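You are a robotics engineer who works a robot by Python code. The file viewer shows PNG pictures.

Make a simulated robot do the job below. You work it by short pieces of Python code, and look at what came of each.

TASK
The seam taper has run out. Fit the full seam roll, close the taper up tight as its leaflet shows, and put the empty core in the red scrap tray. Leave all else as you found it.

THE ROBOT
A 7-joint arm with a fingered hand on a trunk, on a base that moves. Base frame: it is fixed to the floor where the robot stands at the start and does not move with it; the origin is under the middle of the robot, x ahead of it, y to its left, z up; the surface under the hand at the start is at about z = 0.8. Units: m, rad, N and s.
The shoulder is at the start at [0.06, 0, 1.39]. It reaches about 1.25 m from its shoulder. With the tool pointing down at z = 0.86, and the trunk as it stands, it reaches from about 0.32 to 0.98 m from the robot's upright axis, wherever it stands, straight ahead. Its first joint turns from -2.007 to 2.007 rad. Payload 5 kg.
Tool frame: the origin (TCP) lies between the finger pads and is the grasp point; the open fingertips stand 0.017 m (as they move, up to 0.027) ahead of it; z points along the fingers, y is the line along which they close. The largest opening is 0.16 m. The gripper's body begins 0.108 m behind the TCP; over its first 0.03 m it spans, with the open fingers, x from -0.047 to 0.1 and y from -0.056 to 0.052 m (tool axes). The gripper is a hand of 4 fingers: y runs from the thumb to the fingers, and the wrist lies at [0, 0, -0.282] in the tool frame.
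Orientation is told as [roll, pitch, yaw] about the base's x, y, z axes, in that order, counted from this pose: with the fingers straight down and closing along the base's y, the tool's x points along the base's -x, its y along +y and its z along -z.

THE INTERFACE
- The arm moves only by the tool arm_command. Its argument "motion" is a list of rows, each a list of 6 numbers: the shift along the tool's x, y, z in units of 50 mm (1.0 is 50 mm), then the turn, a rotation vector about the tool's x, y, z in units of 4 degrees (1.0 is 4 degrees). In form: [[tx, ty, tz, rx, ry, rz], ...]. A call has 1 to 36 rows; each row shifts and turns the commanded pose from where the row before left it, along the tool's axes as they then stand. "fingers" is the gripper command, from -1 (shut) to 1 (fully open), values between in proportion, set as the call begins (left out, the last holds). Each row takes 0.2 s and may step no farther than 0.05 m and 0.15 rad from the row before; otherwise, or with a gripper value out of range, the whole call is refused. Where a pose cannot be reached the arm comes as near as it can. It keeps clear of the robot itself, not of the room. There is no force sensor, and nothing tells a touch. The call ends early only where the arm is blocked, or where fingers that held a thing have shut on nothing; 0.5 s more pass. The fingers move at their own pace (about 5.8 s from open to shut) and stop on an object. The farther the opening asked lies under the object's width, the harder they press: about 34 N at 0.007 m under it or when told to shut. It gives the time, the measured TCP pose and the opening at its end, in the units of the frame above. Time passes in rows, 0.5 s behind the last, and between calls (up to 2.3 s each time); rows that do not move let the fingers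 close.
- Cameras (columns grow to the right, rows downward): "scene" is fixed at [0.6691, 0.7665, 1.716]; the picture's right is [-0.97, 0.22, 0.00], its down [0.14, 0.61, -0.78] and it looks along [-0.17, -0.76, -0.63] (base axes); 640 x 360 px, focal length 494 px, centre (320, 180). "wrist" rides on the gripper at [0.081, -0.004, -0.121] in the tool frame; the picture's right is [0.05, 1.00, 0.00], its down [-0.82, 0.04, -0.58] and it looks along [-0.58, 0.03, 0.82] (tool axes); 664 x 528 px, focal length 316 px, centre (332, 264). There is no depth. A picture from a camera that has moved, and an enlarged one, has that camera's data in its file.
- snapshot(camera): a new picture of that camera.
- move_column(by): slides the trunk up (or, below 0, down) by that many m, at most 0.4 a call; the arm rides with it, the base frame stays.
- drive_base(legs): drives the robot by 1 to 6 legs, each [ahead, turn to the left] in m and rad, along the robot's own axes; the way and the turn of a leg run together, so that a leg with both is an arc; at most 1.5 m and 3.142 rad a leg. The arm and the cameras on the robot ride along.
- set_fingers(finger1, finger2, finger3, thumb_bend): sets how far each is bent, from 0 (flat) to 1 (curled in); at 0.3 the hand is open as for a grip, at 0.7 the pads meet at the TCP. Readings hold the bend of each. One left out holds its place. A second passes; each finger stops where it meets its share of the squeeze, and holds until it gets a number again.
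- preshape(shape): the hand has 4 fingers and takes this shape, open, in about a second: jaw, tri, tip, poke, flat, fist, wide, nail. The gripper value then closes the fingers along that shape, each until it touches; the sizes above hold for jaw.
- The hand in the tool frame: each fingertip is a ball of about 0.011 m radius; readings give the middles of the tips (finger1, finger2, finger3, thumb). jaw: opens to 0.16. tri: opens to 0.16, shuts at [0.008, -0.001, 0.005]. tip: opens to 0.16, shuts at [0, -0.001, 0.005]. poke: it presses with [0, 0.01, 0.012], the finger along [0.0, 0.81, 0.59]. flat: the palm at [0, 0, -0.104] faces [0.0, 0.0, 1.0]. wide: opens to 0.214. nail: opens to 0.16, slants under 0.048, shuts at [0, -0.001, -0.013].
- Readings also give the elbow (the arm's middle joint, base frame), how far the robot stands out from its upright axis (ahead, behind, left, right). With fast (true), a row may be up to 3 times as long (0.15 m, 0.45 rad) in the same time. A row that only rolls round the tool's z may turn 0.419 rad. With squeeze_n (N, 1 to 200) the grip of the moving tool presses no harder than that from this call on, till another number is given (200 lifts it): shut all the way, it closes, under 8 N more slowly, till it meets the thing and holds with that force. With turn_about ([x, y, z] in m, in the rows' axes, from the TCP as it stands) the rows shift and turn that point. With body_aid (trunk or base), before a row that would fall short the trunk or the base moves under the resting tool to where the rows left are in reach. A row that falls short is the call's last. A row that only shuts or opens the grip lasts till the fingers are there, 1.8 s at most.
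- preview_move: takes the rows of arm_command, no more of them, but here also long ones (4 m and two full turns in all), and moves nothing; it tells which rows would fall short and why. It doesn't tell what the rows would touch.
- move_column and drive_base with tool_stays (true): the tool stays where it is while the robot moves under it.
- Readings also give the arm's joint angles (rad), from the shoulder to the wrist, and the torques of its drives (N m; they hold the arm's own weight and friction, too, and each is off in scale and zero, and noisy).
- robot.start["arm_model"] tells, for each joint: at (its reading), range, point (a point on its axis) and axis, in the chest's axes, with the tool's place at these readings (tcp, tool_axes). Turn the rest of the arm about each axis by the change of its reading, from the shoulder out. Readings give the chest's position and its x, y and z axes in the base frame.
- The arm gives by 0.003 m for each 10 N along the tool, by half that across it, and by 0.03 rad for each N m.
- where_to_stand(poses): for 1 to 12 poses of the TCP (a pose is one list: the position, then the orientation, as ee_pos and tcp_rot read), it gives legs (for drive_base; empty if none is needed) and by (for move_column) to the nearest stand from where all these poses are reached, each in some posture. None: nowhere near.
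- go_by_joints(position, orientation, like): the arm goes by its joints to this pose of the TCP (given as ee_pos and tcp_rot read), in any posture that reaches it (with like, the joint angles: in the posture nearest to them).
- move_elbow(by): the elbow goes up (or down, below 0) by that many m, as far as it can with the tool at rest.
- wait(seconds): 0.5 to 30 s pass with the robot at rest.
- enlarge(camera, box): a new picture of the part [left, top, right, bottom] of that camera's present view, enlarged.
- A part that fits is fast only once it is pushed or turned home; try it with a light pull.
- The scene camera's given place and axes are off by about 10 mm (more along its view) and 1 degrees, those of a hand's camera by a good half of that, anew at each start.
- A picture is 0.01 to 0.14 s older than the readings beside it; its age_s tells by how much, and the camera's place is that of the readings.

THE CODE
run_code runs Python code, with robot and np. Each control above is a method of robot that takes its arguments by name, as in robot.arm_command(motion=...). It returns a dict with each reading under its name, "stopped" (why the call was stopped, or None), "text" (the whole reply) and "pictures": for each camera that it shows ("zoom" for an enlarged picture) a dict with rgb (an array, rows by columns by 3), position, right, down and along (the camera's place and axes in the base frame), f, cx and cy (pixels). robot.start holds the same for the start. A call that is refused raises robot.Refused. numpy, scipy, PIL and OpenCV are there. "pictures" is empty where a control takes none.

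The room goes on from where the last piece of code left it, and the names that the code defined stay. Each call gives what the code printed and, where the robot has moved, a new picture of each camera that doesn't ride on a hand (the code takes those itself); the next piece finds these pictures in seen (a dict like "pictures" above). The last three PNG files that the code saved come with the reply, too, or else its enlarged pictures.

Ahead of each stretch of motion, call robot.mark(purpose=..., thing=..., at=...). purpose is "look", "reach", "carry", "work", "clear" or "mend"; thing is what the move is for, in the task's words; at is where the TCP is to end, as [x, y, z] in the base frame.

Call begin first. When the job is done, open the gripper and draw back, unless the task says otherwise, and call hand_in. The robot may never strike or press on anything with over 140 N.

Request:
begin()

```text
The code runs in /workdir/runs/start0.
time: 0.0
ee_pos: [0.4451, -0.3973, 0.9891]
tcp_rot: [0.0, 0.0, 0.002]
opening: 0.1598
shape: jaw
bend: [0.3, 0.3, 0.3, 0.3]
fingertips: [[0.0303, 0.0903, 0.0072], [-0.0003, 0.09, 0.0068], [-0.0297, 0.0904, 0.0071], [-0.0004, -0.0912, 0.0037]]
joint angles: [0.925, 0.813, 0.148, 2.07, -0.394, 0.284, -2.014]
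joint torques: [-0.83, -33.16, 0.85, -5.24, 0.0, 0.01, -0.3]
elbow: [0.3027, -0.3129, 1.7047]
trunk travel left (down, up): [-0.745, 0.245]
robot x, y, heading: [0.0022, 0.0013, -0.005]
stands out: [0.509, 0.31, 0.35, 0.505]
chest position: [0.0005, 0.0001, 1.3903]
chest axes: [[1.0, 0.0, -0.0001], [0.0, 1.0, 0.0001], [0.0001, -0.0001, 1.0]]
at 0 s; pictures: scene
```

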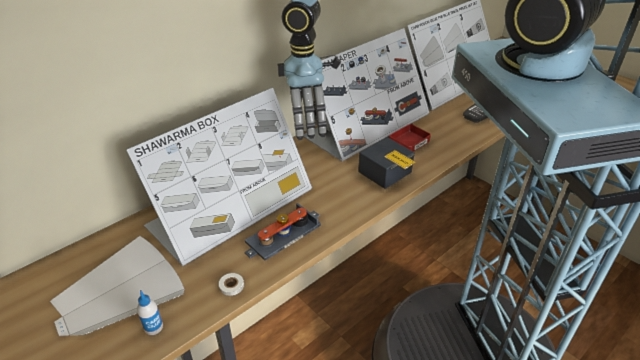

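```python
from PIL import Image
print(robot.start.keys())
print(robot.start['arm_model'])
def sv(p,n): Image.fromarray(p['rgb']).save(n)
r=robot.enlarge(camera='scene',box=[310,25,440,165]); p=r['pictures']['zoom']; print({k:v for k,v in p.items() if k!='rgb'},p['rgb'].shape); sv(p,'a.png')
r=robot.enlarge(camera='scene',box=[210,190,340,305]); sv(r['pictures']['zoom'],'b.png')
r=robot.snapshot(camera='wrist'); sv(r['pictures']['wrist'],'c.png');p=r['pictures']['wrist']; print({k:v for k,v in p.items() if k!='rgb'},p['rgb'].shape)
```

```text
dict_keys(['stopped', 'text', 'time', 'ee_pos', 'tcp_rot', 'opening', 'shape', 'bend', 'fingertips', 'joint angles', 'joint torques', 'elbow', 'trunk travel left (down, up)', 'robot x, y, heading', 'stands out', 'chest position', 'chest axes', 'pictures', 'arm_model'])
{'at': [0.92572, 0.81402, 0.14853, 2.06996, -0.3941, 0.28397, -2.01428], 'range': [[-1.95477, 1.95477], [-0.31416, 2.70526], [-2.56563, 2.56563], [0.03491, 2.56563], [-2.86234, 2.86234], [-2.00713, 2.00713], [-3.00197, 3.00197]], 'point': [[0.0599, 0.0002, -0.0999], [0.0599, 0.0002, 0.0001], [0.1254, -0.0868, 0.1029], [0.3009, -0.3094, 0.3118], [0.3656, -0.3585, 0.1815], [0.4449, -0.3962, -0.1193], [0.4449, -0.3962, -0.1893]], 'axis': [[0.0001, -0.0001, -1.0], [0.799, 0.6013, 0.0], [0.4371, -0.5808, 0.6867], [0.7292, 0.6758, 0.1075], [0.2531, -0.1203, -0.9599], [0.4291, 0.9033, -0.0001], [0.0001, -0.0001, -1.0]], 'slides': [False, False, False, False, False, False, False], 'tcp': [0.445, -0.3962, -0.4011], 'tool_axes': [[-1.0, 0.0, -0.0001], [0.0, 1.0, -0.0001], [0.0001, -0.0001, -1.0]]}
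{'position': array([0.6691, 0.7665, 1.716 ]), 'right': array([-0.9749,  0.2225,  0.    ]), 'down': array([ 0.1391,  0.6095, -0.7805]), 'along': array([-0.1736, -0.761 , -0.6251]), 'f': 1271.7, 'cx': 178.6, 'cy': 398.6, 'age_s': 0.036} (360, 640, 3)
{'position': array([ 0.3643, -0.4002,  1.1104]), 'right': array([-5.270e-02,  9.986e-01,  4.000e-04]), 'down': array([0.8151, 0.0428, 0.5777]), 'along': array([ 0.5769,  0.0307, -0.8162]), 'f': 316.1, 'cx': 332.0, 'cy': 264.0, 'age_s': 0.016} (528, 664, 3)
at 0 s; pictures: a.png, b.png, c.png
```

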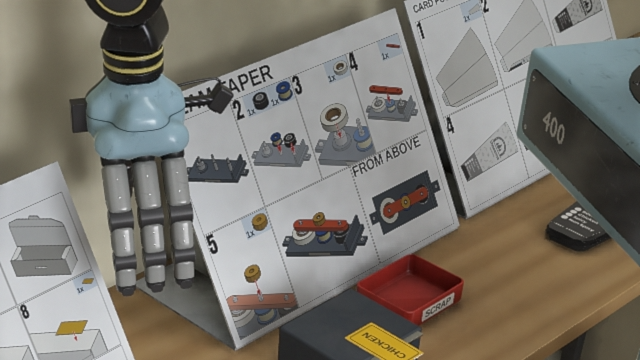

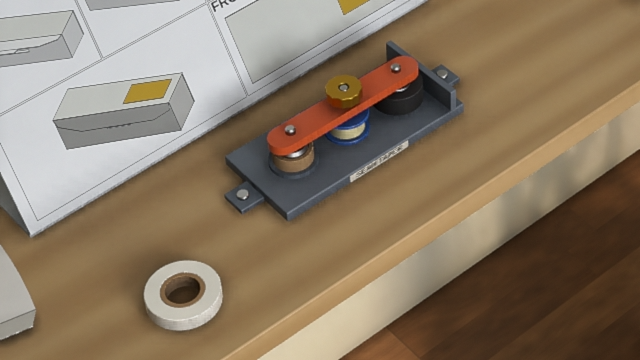

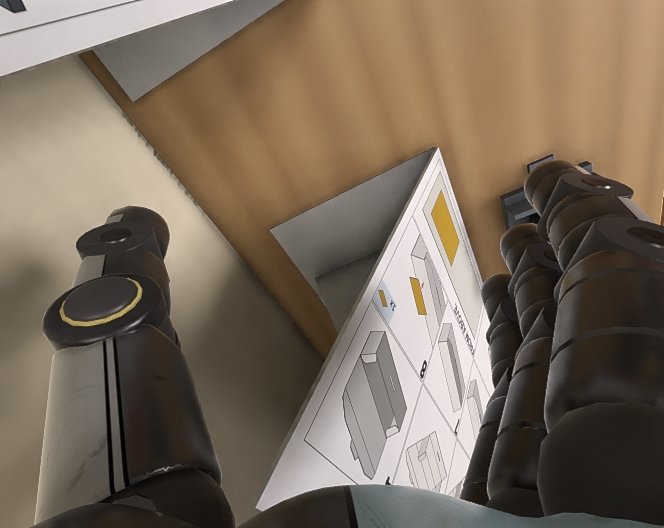

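```python
def zoom(cam,box,n):
    r=robot.enlarge(camera=cam,box=box); p=r['pictures']['zoom']; sv(p,n); return p
za=zoom('scene',[315,35,425,97],'a.png')
zb=zoom('scene',[320,90,430,152],'b.png')
zc=zoom('scene',[238,200,334,262],'c.png')
```

```text
at 0 s; pictures: a.png, b.png, c.png
```

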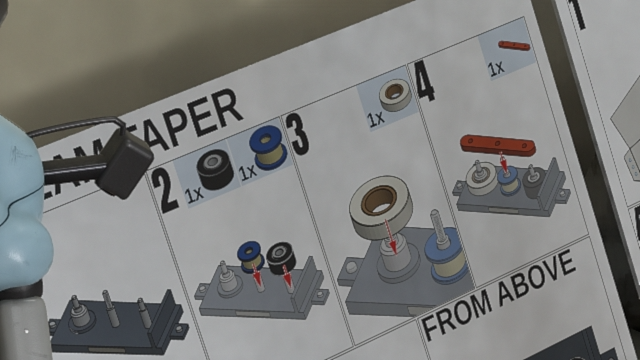

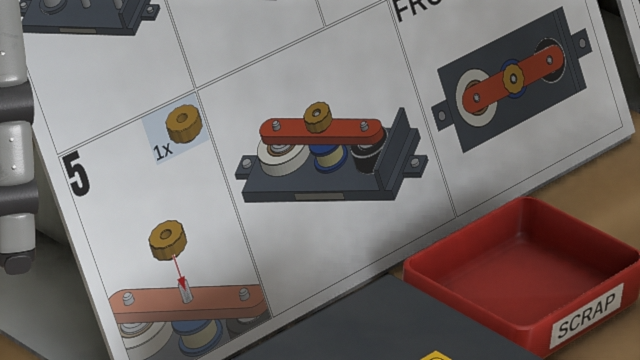

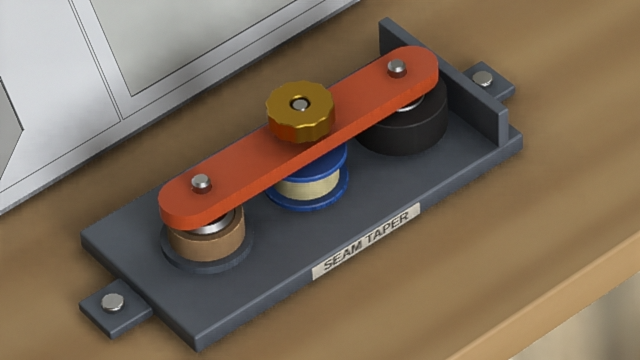

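```python
def ray(p,u,v):
    d=np.array(p['along'])+np.array(p['right'])*(u-p['cx'])/p['f']+np.array(p['down'])*(v-p['cy'])/p['f']
    return np.array(p['position']),d/np.linalg.norm(d)
def onz(p,u,v,z):
    o,d=ray(p,u,v); return o+d*(z-o[2])/d[2]
def proj(p,X):
    q=np.array(X)-np.array(p['position']); a=q@np.array(p['along'])
    return np.stack([p['cx']+p['f']*(q@np.array(p['right']))/a,p['cy']+p['f']*(q@np.array(p['down']))/a],-1)
np.set_printoptions(precision=4,suppress=True)
S=robot.start['pictures']['scene']
print(zc['f'])
for n,uv,z in [('base FL bottom',(198,351),.8),('base FR bottom',(522,152),.8),('base BL top',(81,237),.81),('FL top',(197,339),.81),('FR top',(522,139),.81),('boltL',(112,301),.81),('boltR',(482,78),.81),('pinL',(201,181),.86),('pinR',(397,66),.86),('pinC',(301,104),.87)]:
    print(n,onz(zc,*uv,z))
for n,uv,z in [('roll',(231,283),.815),('tray',(410,135),.82),('edge1',(230,318),.8),('edge2',(470,152),.8),('box',(386,158),.86),('sign L',(182,265),.8),('sign R',(313,191),.8),('sign2 L',(343,160),.8),('sign2 R',(430,114),.8),('glue',(152,328),.8)]:
    print(n,onz(S,*uv,z))
zr=zoom('scene',[195,262,267,306],'a.png')
zt=zoom('scene',[345,110,455,195],'b.png')
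zd=zoom('scene',[250,208,300,258],'c.png')
```

```text
2871.6
base FL bottom [ 0.6173 -0.0698  0.8   ]
base FR bottom [ 0.4563 -0.1571  0.8   ]
base BL top [ 0.6586 -0.138   0.81  ]
FL top [ 0.6173 -0.0674  0.81  ]
FR top [ 0.4567 -0.1552  0.81  ]
boltL [ 0.6498 -0.0971  0.81  ]
boltR [ 0.4657 -0.1992  0.81  ]
pinL [ 0.6063 -0.1096  0.86  ]
pinR [ 0.5119 -0.1619  0.86  ]
pinC [ 0.5586 -0.1365  0.87  ]
roll [ 0.7044 -0.0046  0.815 ]
tray [ 0.081  -0.4883  0.82  ]
edge1 [0.7155 0.0804 0.8   ]
edge2 [-0.0834 -0.3815  0.8   ]
box [ 0.2198 -0.3332  0.86  ]
sign L [ 0.8167 -0.1001  0.8   ]
sign R [ 0.4457 -0.3037  0.8   ]
sign2 L [ 0.3225 -0.43    0.8   ]
sign2 R [-0.0501 -0.6277  0.8   ]
glue [0.8816 0.0687 0.8   ]
at 0 s; pictures: a.png, b.png, c.png
```

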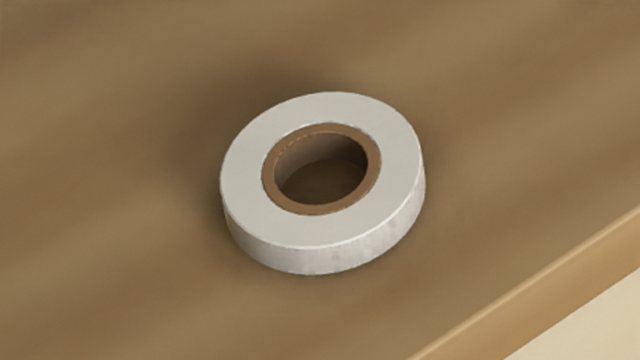

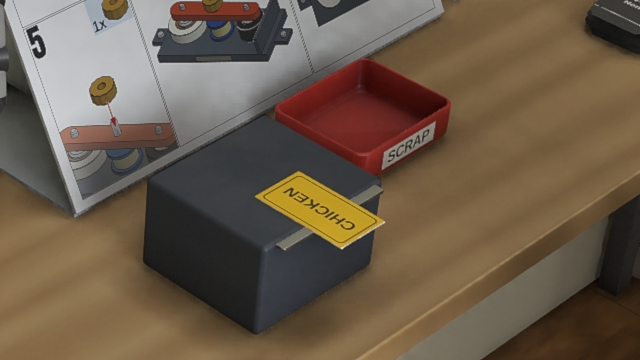

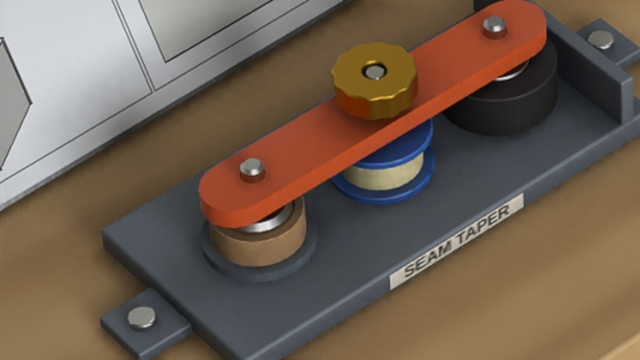

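```python
ang=np.radians(29.5)
T=np.array([np.cos(ang),np.sin(ang),0]); N=np.array([np.sin(ang),-np.cos(ang),0]); Z=np.array([0,0,1.])
def tn(X): X=np.array(X); return np.array([X@T,X@N,X[2]])
def xyz(t,n,z): return t*T+n*N+z*Z
def onplane(p,u,v,nrm,c):
    o,d=ray(p,u,v); return o+d*(c-o@nrm)/(d@nrm)
for b,tp in [((182,265),(127,150)),((313,191),(274,89)),((430,114),(405,28))]:
    B=onz(S,*b,.8); print(tn(B),tn(onplane(S,*tp,T,B@T)))
print('hand',tn(robot.start['ee_pos']))
for n,uv,z in [('pinL',(201,181),.86),('pinR',(397,66),.86),('pinC',(301,104),.87)]: print(n,tn(onz(zc,*uv,z)))
print('roll',tn(onz(zr,321,169,.816)), [tn(onz(zr,*uv,.816)) for uv in [(221,183),(422,156),(262,176),(381,162),(274,175),(368,163)]])
for uv,z in [((256,335),.8),((143,262),.8),((368,262),.8),((447,140),.8),((378,176),.8),((451,101),.83),((364,58),.83),((275,106),.83),((365,155),.83)]: print(uv,tn(onz(zt,*uv,z)))
B=onz(zt,256,335,.8); print(tn(onplane(zt,263,248,N,B@N)))
W0=robot.snapshot(camera='wrist')['pictures']['wrist']
print(tn(onz(W0,438,148,.8)))
zh=zoom('scene',[260,40,360,145],'a.png')
from scipy.spatial.transform import Rotation as Rot
R0=np.diag([-1.,1,-1])
def Rof(rot): return Rot.from_euler('xyz',rot).as_matrix()@R0
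st=robot.start
tips=np.array(st['ee_pos'])+np.array(st['fingertips'])@Rof(st['tcp_rot']).T
print(proj(zh,tips))
zn=zoom('scene',[265,205,301,226],'b.png');print(zn['f'])
zl=zoom('scene',[250,222,288,244],'c.png');print(zl['f'])
```

```text
[0.6616 0.4893 0.8   ] [0.6616 0.6466 1.0608]
[0.2384 0.4838 0.8   ] [0.2384 0.6401 1.0663]
[-0.3527  0.5216  0.8   ] [-0.3527  0.6741  1.0698]
hand [0.1918 0.565  0.9891]
pinL [0.4737 0.394  0.86  ]
pinR [0.3658 0.393  0.86  ]
pinC [0.419  0.3938 0.87  ]
roll [0.6104 0.3507 0.816 ] [array([0.634 , 0.3655, 0.816 ]), array([0.5865, 0.3354, 0.816 ]), array([0.6241, 0.3599, 0.816 ]), array([0.5964, 0.3414, 0.816 ]), array([0.6214, 0.3579, 0.816 ]), array([0.5993, 0.3436, 0.816 ])]
(256, 335) [0.0788 0.3499 0.8   ]
(143, 262) [0.0773 0.4589 0.8   ]
(368, 262) [-0.0415  0.3506  0.8   ]
(447, 140) [-0.2065  0.4083  0.8   ]
(378, 176) [-0.1296  0.4135  0.8   ]
(451, 101) [-0.2128  0.4146  0.83  ]
(364, 58) [-0.2114  0.499   0.83  ]
(275, 106) [-0.108   0.5008  0.83  ]
(365, 155) [-0.1078  0.4125  0.83  ]
[0.0812 0.3499 0.8761]
[0.2404 0.4744 0.8   ]
[[366.1506 330.0105]
 [327.6538 334.2962]
 [290.5641 339.6712]
 [282.4946 216.0918]]
7912.7
7912.7
at 0 s; pictures: a.png, b.png, c.png
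```

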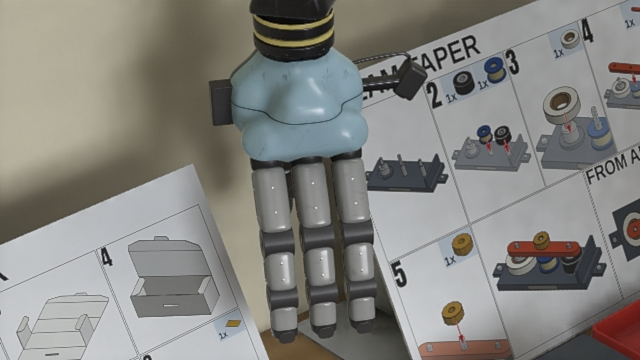

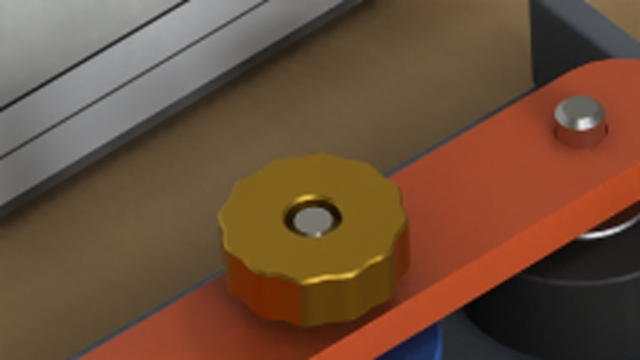

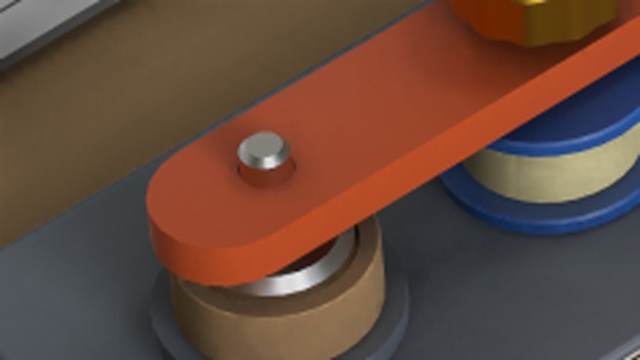

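```python
def Ryaw(deg): return Rot.from_euler('z',deg,degrees=True).as_matrix()@R0
cmd={'p':np.array([0.4452,-0.3966,0.9891]),'yaw':0.0}
LOG=[]
def rows_for(path,p=None,yaw=None):
    p=cmd['p'].copy() if p is None else np.array(p); yaw=cmd['yaw'] if yaw is None else yaw
    rows=[]
    for q,y in path:
        R=Ryaw(yaw); d=R.T@(np.array(q)-p)
        rows.append([*(d/0.05),0,0,-(y-yaw)/4.0]); p=np.array(q,float); yaw=y
    return [[float(x) for x in r] for r in rows]
def show(r):
    print('t',r['time'],'stop',r['stopped'],'pos',r['ee_pos'],'rot',np.degrees(r['tcp_rot']).round(2),'cmd',cmd['p'],round(cmd['yaw'],2),'open',r['opening'])
    print('  q',r['joint angles'],'tau',r['joint torques'],'bend',r['bend']); print('  tips',r['fingertips'])
def run(path,quiet=False,**kw):
    rows=rows_for(path)
    r=robot.arm_command(motion=rows,**kw)
    cmd['p']=np.array(path[-1][0],float); cmd['yaw']=path[-1][1]
    LOG.append((dict(cmd),{k:v for k,v in r.items() if k!='pictures'}))
    if not quiet or r['stopped']: show(r)
    if r['stopped']: print(r['text'])
    return r
def bez(P,s):
    P=[np.array(x,float) for x in P]
    while len(P)>1: P=[a*(1-s)+b*s for a,b in zip(P[:-1],P[1:])]
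    return P[0]
P=[cmd['p'],xyz(.21,.40,1.0),xyz(.40,.385,1.0),xyz(.419,.388,.92)]
n=30
appr=[(bez(P,(i+1)/n),-240.5*min(1,((i+1)/n))**1.2) for i in range(n)]
r=robot.preview_move(motion=rows_for(appr)); print(r)
for q,y in appr: print(tn(q),round(y))
zoom('wrist',[40,180,240,340],'a.png');zoom('wrist',[460,140,660,300],'b.png');
```

```text
{'stopped': None, 'text': 'every row is in reach\nfingertips at the last pose, as now bent (base frame): [[0.492, -0.202, 0.913], [0.477, -0.175, 0.913], [0.463, -0.149, 0.913], [0.636, -0.086, 0.916]]', 'every row is in reach': '', 'fingertips at the last pose, as now bent (base frame)': [[0.492, -0.202, 0.913], [0.477, -0.175, 0.913], [0.463, -0.149, 0.913], [0.636, -0.086, 0.916]], 'pictures': {}}
[0.1945 0.5485 0.9902] -4
[0.1979 0.5335 0.9911] -9
[0.2024 0.5194 0.992 ] -15
[0.2077 0.5063 0.9927] -21
[0.2139 0.494  0.9933] -28
[0.2208 0.4826 0.9938] -35
[0.2284 0.4721 0.9941] -42
[0.2367 0.4623 0.9942] -49
[0.2454 0.4532 0.9941] -57
[0.2547 0.4449 0.9938] -64
[0.2643 0.4373 0.9933] -72
[0.2742 0.4304 0.9925] -80
[0.2844 0.4242 0.9915] -88
[0.2947 0.4185 0.9902] -96
[0.3051 0.4134 0.9886] -105
[0.3156 0.4089 0.9868] -113
[0.3259 0.4049 0.9846] -122
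[0.3361 0.4015 0.982 ] -130
[0.346  0.3984 0.9791] -139
[0.3557 0.3959 0.9759] -148
[0.365  0.3937 0.9723] -157
[0.3738 0.3919 0.9682] -166
[0.3821 0.3905 0.9638] -175
[0.3898 0.3894 0.959 ] -184
[0.3968 0.3886 0.9537] -193
[0.4031 0.3881 0.9479] -203
[0.4085 0.3878 0.9417] -212
[0.413  0.3877 0.935 ] -221
[0.4165 0.3878 0.9277] -231
[0.419 0.388 0.92 ] -240
at 0 s; pictures: scene, a.png, b.png
```

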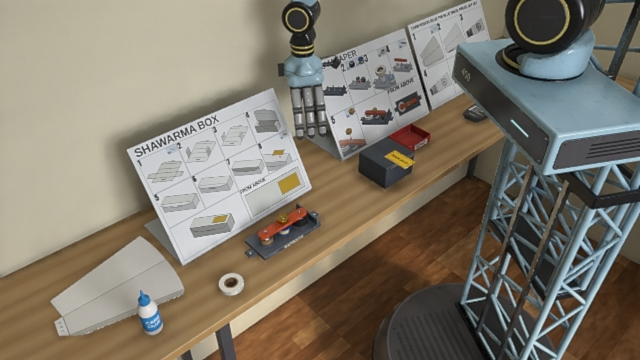

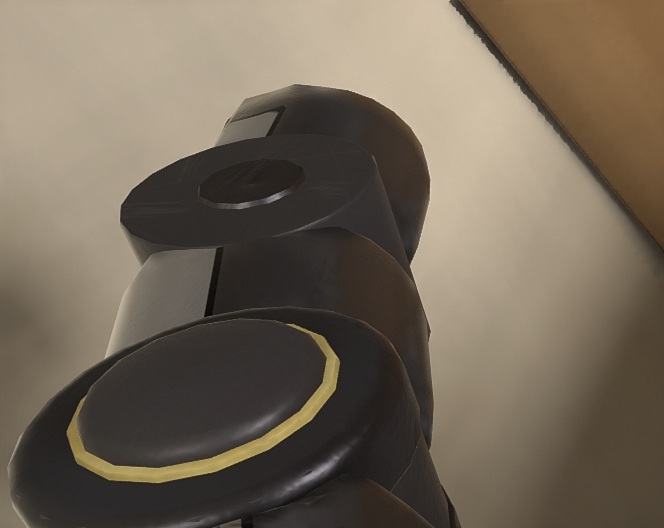

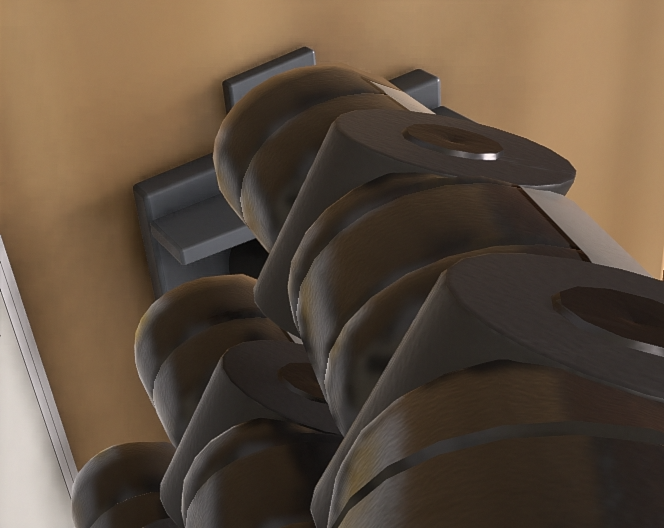

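```python
def sign_pts():
    out=[]
    for t0,t1,n0 in [(0.235,0.665,0.474),(-0.36,0.07,0.515)]:
        for t in np.linspace(t0,t1,44):
            for s in np.linspace(0,1,30): out.append(xyz(t,n0+0.157*s,0.8+0.268*s))
    return np.array(out)
SP=sign_pts()
from scipy.spatial import cKDTree
SK=cKDTree(SP)
def hand_pts(w=0.105):
    o=[]
    for z in np.linspace(-0.11,0.02,8):
        for x in (-.042,0,.042): o.append([x,w,z])
        for x in (-.015,.015): o.append([x,-w,z])
    for x in (-.05,0,.05,.1):
        for y in (-.056,0,.056): o.append([x,y,-.108])
    return np.array(o)
def clear(path,w=0.105):
    H=hand_pts(w); return np.array([SK.query(np.array(q)+H@Ryaw(y).T)[0].min() for q,y in path])
c=clear(appr); print(c)
V=[]
def view(name=None,box=None):
    r=robot.snapshot(camera='wrist'); p=r['pictures']['wrist']
    p['cmd']=(cmd['p'].copy(),cmd['yaw']); p['ee']=(np.array(LOG[-1][1]['ee_pos']),np.array(LOG[-1][1]['tcp_rot'])); p['read']=LOG[-1][1]
    p['tiles']=[robot.enlarge(camera='wrist',box=[x,y,x+221,y+176])['pictures']['zoom'] for y in (0,176,352) for x in (0,221,442)]
    V.append(p)
    if name: sv(p,name)
    return p
if c.min()>0.015:
    robot.mark(purpose='reach',thing='nut of the seam taper',at=[float(x) for x in xyz(.419,.388,.875)])
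    run(appr[:22],fingers=-0.1); view('a.png')
    run(appr[22:27]); view('b.png')
    print([(t['f'],t['cx'],t['cy'],t['rgb'].shape) for t in V[0]['tiles']])
```

```text
[0.0432 0.0508 0.0553 0.0668 0.0784 0.0869 0.0843 0.0805 0.0758 0.0707
 0.0656 0.0606 0.0559 0.0517 0.0487 0.0468 0.0463 0.047  0.0499 0.0542
 0.0524 0.049  0.0473 0.0479 0.0502 0.0545 0.0608 0.0688 0.0783 0.0885]
Traceback (most recent call last):
  File "code6", line 31, in <module>
    run(appr[:22],fingers=-0.1); view('a.png')
    ~~~^^^^^^^^^^^^^^^^^^^^^^^^
  File "code5", line 16, in run
    r=robot.arm_command(motion=rows,**kw)
Refused: row 19 steps farther than a row can; nothing moved
at 0 s; pictures: scene
```

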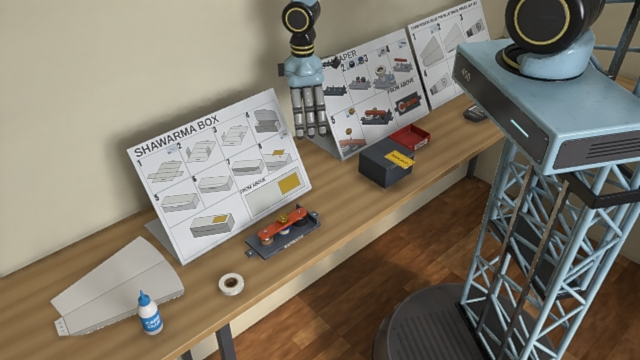

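```python
n=35
appr=[(bez(P,(i+1)/n),-240.5*min(1,((i+1)/n))**1.2) for i in range(n)]
robot.mark(purpose='reach',thing='nut of the seam taper',at=[float(x) for x in xyz(.419,.388,.875)])
run(appr[:26],fingers=-0.1); view('a.png')
run(appr[26:32]); view('b.png')
print([(t['f'],t['cx'],t['cy'],t['rgb'].shape) for t in V[0]['tiles']])
```

```text
t 5.7 stop None pos [0.5191, -0.1562, 0.9686] rot [  -0.06    0.   -168.39] cmd [ 0.5203 -0.1555  0.967 ] -168.35 open 0.0719
  q [0.077, 0.838, -0.281, 2.22, 1.119, 0.232, -0.009] tau [0.75, -31.65, -4.58, -4.22, -0.41, -0.18, -0.12] bend [0.52, 0.52, 0.52, 0.52]
  tips [[0.0296, 0.0462, 0.0061], [0.0002, 0.0455, 0.0059], [-0.0293, 0.0464, 0.0057], [0.0001, -0.0495, 0.0037]]
t 7.4 stop None pos [0.5485, -0.137, 0.9404] rot [ -0.11   0.11 143.87] cmd [ 0.5483 -0.1353  0.9389] -215.98 open 0.0719
  q [-0.106, 0.949, -0.429, 2.152, 1.342, 0.354, 0.719] tau [-1.26, -33.22, -7.39, -2.44, -0.44, -0.15, -0.07] bend [0.52, 0.52, 0.52, 0.52]
  tips [[0.0296, 0.0462, 0.0061], [0.0002, 0.0455, 0.0059], [-0.0293, 0.0464, 0.0057], [0.0001, -0.0495, 0.0037]]
[(948.2, 996.0, 792.0, (528, 664, 3)), (948.2, 333.5, 792.0, (528, 664, 3)), (948.2, -329.5, 792.0, (528, 664, 3)), (948.2, 996.0, 264.0, (528, 664, 3)), (948.2, 333.5, 264.0, (528, 664, 3)), (948.2, -329.5, 264.0, (528, 664, 3)), (948.2, 996.0, -264.0, (528, 664, 3)), (948.2, 333.5, -264.0, (528, 664, 3)), (948.2, -329.5, -264.0, (528, 664, 3))]
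at 7 s; pictures: scene, a.png, b.png
```

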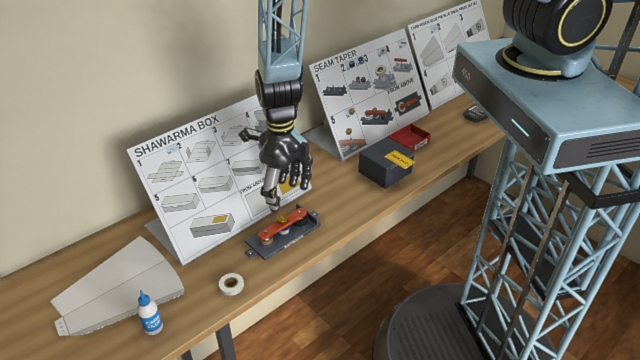

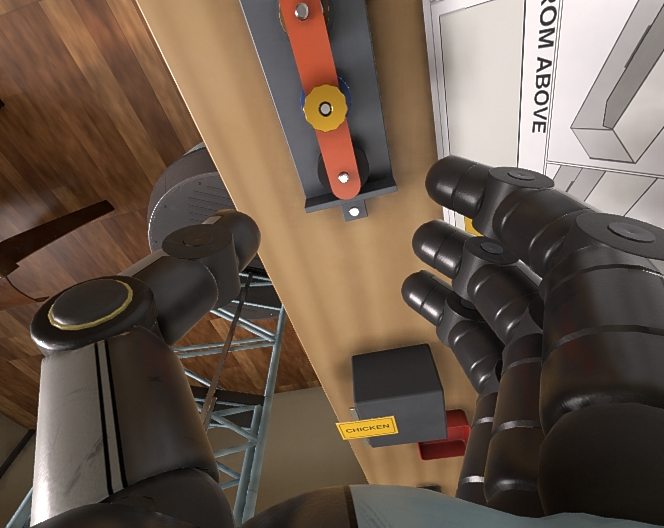

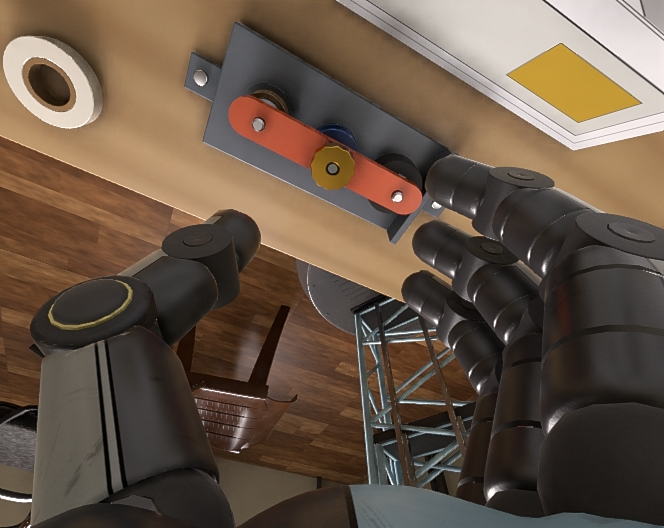

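```python
import cv2
from PIL import ImageDraw
def mosaic(p):
    if 'mos' in p: return p['mos']
    M=np.zeros((528*3,664*3,3),np.uint8); i=0
    for y in (0,176,352):
        for x in (0,221,442):
            t=p['tiles'][i]; i+=1
            dx=996-t['cx']; dy=792-t['cy']
            A=np.float32([[1,0,dx],[0,1,dy]])
            w=cv2.warpAffine(t['rgb'],A,(1992,1584)); m=cv2.warpAffine(np.full((528,664),255,np.uint8),A,(1992,1584))>250
            M[m]=w[m]
    p['mos']=M; return M
def sheet(items,name,half=15,sc=10,cols=4):
    # items: (view,u,v) ; crop centred with crosshair ticks each 5 px
    W=2*half*sc; rows=(len(items)+cols-1)//cols
    out=Image.new('RGB',(W*cols,W*rows))
    for k,(p,u,v) in enumerate(items):
        M=Image.fromarray(mosaic(p))
        im=M.transform((W,W),Image.EXTENT,((u-half)*3,(v-half)*3,(u+half)*3,(v+half)*3),Image.BICUBIC)
        d=ImageDraw.Draw(im); c=W/2
        d.line([c-8,c,c+8,c],fill=(0,255,0)); d.line([c,c-8,c,c+8],fill=(0,255,0)); d.text((3,3),f'{u:.1f},{v:.1f}',fill=(0,255,255))
        out.paste(im,((k%cols)*W,(k//cols)*W))
    out.save(name)
sheet([(V[0],302,11),(V[0],325.5,108),(V[0],344,177),(V[0],354,212),(V[1],259,124),(V[1],333,169),(V[1],398,197),(V[1],200,77)],'a.png')
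zoom('scene',[305,25,435,165],'b.png')
zs1=zoom('scene',[235,140,335,262],'c.png')
```

```text
at 7 s; pictures: a.png, b.png, c.png
```

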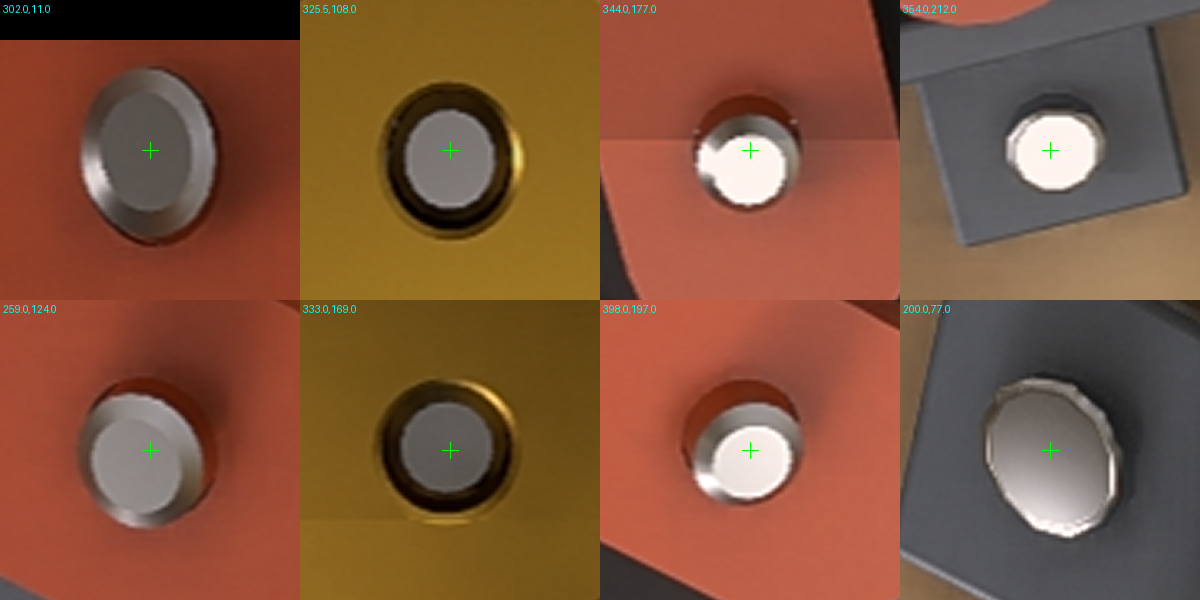

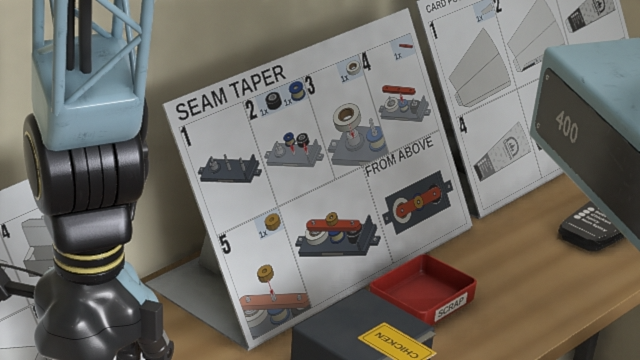

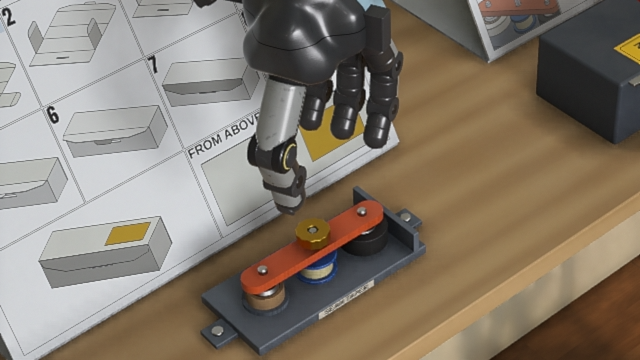

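```python
OBS={0:{'L':(301.6,11.2),'C':(325.4,108.9),'R':(344.0,179.0),'bR':(354.5,212.2)},1:{'L':(257.6,125.5),'C':(332.7,168.7),'R':(398.3,198.2),'bL':(200.2,77.7)}}
def tri(rs):
    A=np.zeros((3,3));b=np.zeros(3)
    for o,d in rs:
        M=np.eye(3)-np.outer(d,d);A+=M;b+=M@o
    X=np.linalg.solve(A,b); return X,[round(float(np.linalg.norm(np.cross(X-o,d))),4) for o,d in rs]
SO={'L':(zl,264,147),'C':(zn,313,221),'R':(zn,579,110),'bL':(zc,112,301),'bR':(zc,482,78)}
for k in 'LCR':
    X,e=tri([ray(V[i],*OBS[i][k]) for i in (0,1)]); print(k,X,tn(X),e)
    X,e=tri([ray(V[i],*OBS[i][k]) for i in (0,1)]+[ray(*SO[k])]); print('  ',X,tn(X),e)
for p in V:
    R=Rof(p['ee'][1]); print(R.T@(p['position']-p['ee'][0]),R.T@p['right'],R.T@p['down'],R.T@p['along'])
AM=robot.start['arm_model']
def fk(rd):
    q=np.array(rd['joint angles'])-np.array(AM['at']); p=np.array(AM['tcp']); R=np.array(AM['tool_axes']).T
    for i in range(6,-1,-1):
        a=np.array(AM['axis'][i]); Q=Rot.from_rotvec(a/np.linalg.norm(a)*q[i]).as_matrix(); c=np.array(AM['point'][i])
        p=c+Q@(p-c); R=Q@R
    C=np.array(rd['chest axes']).T
    return np.array(rd['chest position'])+C@p, Rot.from_matrix(C@R@R0).as_euler('xyz',degrees=True)
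for p in V: print(fk(p['read']),p['ee'][0],p['cmd'],p['read']['chest position'],p['read']['elbow'])
p=V[1]; tips=p['ee'][0]+np.array(p['read']['fingertips'])@Rof(p['ee'][1]).T
im=Image.fromarray(mosaic(p)); d=ImageDraw.Draw(im)
def sph(p,X,r):
    o=np.array(p['position']); a=X-o; D=np.linalg.norm(a); a/=D; e1=np.cross(a,[1,0,0]); e1/=np.linalg.norm(e1); e2=np.cross(a,e1)
    th=np.linspace(0,2*np.pi,60)[:,None]; rr=r/np.sqrt(1-(r/D)**2)
    return proj(p,X+rr*(np.cos(th)*e1+np.sin(th)*e2))
for X in tips: d.line([tuple(x) for x in sph(p,X,.011)*3],fill=(0,255,0))
im.crop((500,400,1600,1050)).save('a.png')
```

```text
L [ 0.6045 -0.113   0.8347] [0.4705 0.396  0.8347] [0.0016, 0.0016]
   [ 0.6049 -0.1167  0.8531] [0.4691 0.3995 0.8531] [0.0027, 0.0026, 0.001]
C [ 0.5557 -0.1409  0.8451] [0.4143 0.3963 0.8451] [0.0017, 0.0017]
   [ 0.5591 -0.1425  0.8629] [0.4165 0.3993 0.8629] [0.0029, 0.0024, 0.0011]
R [ 0.5076 -0.1685  0.8366] [0.3588 0.3966 0.8366] [0.0015, 0.0015]
   [ 0.513  -0.1683  0.853 ] [0.3636 0.399  0.853 ] [0.0031, 0.0021, 0.0026]
[ 0.0799 -0.0051 -0.1202] [0.0518 0.9987 0.0013] [-0.8152  0.043  -0.5774] [-0.5766  0.0289  0.8165]
[ 0.0786 -0.0036 -0.1194] [0.0531 0.9986 0.0003] [-0.8159  0.0436 -0.5766] [-0.5758  0.0303  0.8171]
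(array([ 0.5202, -0.1555,  0.9685]), array([  -0.0073,    0.0588, -168.3118])) [ 0.5191 -0.1562  0.9686] (array([ 0.5203, -0.1555,  0.967 ]), -168.34547410193196) [0.0008, 0.001, 1.3912] [0.4556, -0.0417, 1.6925]
(array([ 0.5474, -0.1365,  0.9405]), array([ -0.0425,   0.1532, 143.9527])) [ 0.5485 -0.137   0.9404] (array([ 0.5483, -0.1353,  0.9389]), -215.97993268197698) [0.0006, 0.0009, 1.3917] [0.4886, 0.0258, 1.6488]
at 7 s; pictures: a.png
```

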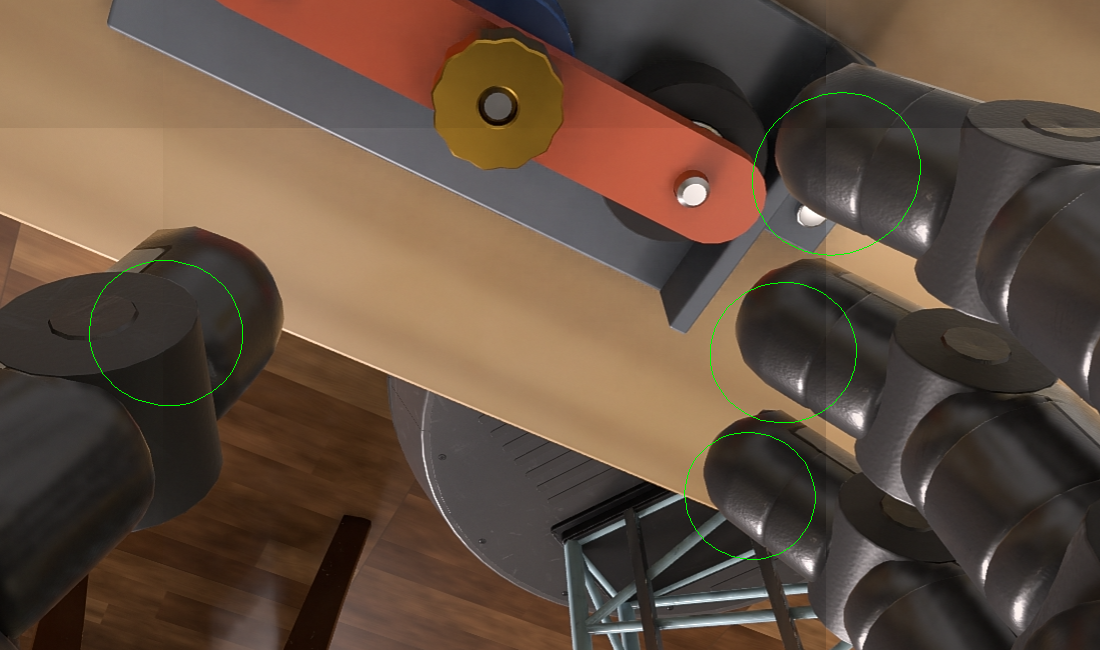

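```python
def line(p1,y1=None,n=None,step=0.02,dy=8.0,p0=None,y0=None):
    p0=cmd['p'] if p0 is None else np.array(p0); y0=cmd['yaw'] if y0 is None else y0
    y1=y0 if y1 is None else y1; p1=np.array(p1,float)
    if n is None: n=max(1,int(np.ceil(np.linalg.norm(p1-p0)/step)),int(np.ceil(abs(y1-y0)/dy)))
    return [(p0+(p1-p0)*(i+1)/n,y0+(y1-y0)*(i+1)/n) for i in range(n)]
run(line(xyz(.416,.393,.918),-275)); view('a.png')
run(line(xyz(.417,.395,.898),-330.5)); view('b.png')
```

```text
t 9.4 stop None pos [0.5554, -0.1372, 0.9176] rot [ 0.   -0.06 84.97] cmd [ 0.5556 -0.1372  0.918 ] -275.0 open 0.0719
  q [-0.187, 1.031, -0.518, 2.114, 1.447, 0.445, 1.696] tau [-0.51, -35.66, -8.58, -2.61, -0.54, -0.17, -0.2] bend [0.52, 0.52, 0.52, 0.52]
  tips [[0.0296, 0.0462, 0.0061], [0.0002, 0.0455, 0.0059], [-0.0293, 0.0464, 0.0057], [0.0001, -0.0495, 0.0037]]
t 11.3 stop None pos [0.5587, -0.1378, 0.8975] rot [ 0.17 -0.06 29.56] cmd [ 0.5574 -0.1384  0.898 ] -330.5 open 0.0719
  q [-0.218, 1.093, -0.552, 2.091, 1.522, 0.487, 2.623] tau [-2.01, -35.12, -7.71, -1.19, -0.11, -0.12, 0.05] bend [0.52, 0.52, 0.52, 0.52]
  tips [[0.0296, 0.0462, 0.0061], [0.0002, 0.0455, 0.0059], [-0.0293, 0.0464, 0.0057], [0.0001, -0.0495, 0.0037]]
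at 11 s; pictures: scene, a.png, b.png
```

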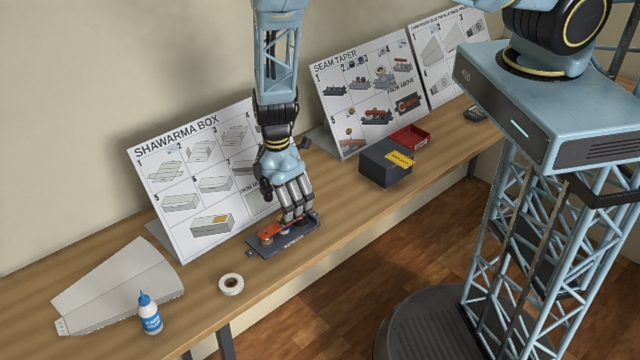

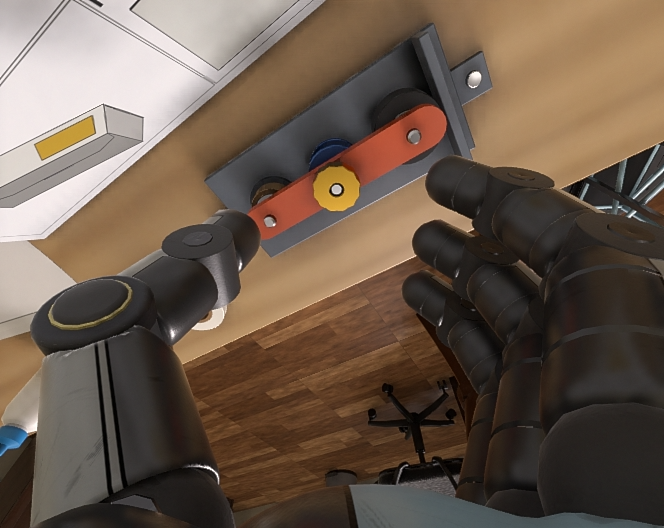

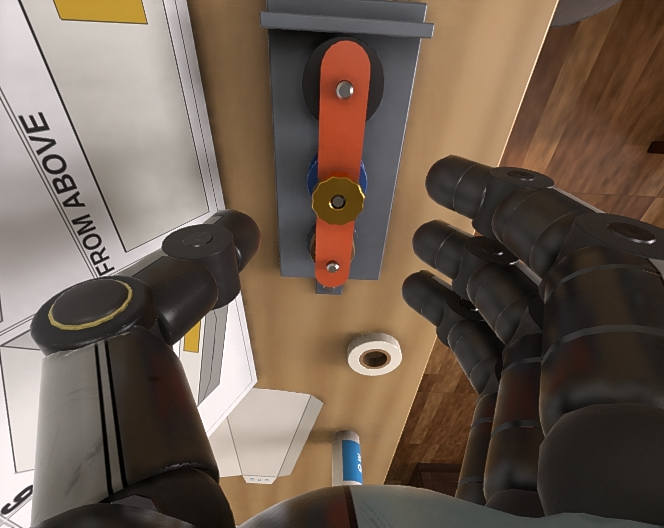

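```python
sheet([(V[2],269,221),(V[2],337,189),(V[2],414,136),(V[2],475,79),(V[3],333,268),(V[3],338,202),(V[3],345,90),(V[3],374,358)],'a.png')
sheet([(V[1],238,21),(V[2],205,180),(V[3],281,276),(V[1],203,141),(V[2],273,258),(V[3],379,280),(V[0],305,213),(V[1],395,244),(V[3],434,37),(V[0],398,190),(V[2],415,35),(V[3],262,25)],'b.png')
Image.fromarray(mosaic(V[3])).crop((700,0,1400,1200)).save('c.png')
```

```text
at 11 s; pictures: a.png, b.png, c.png
```

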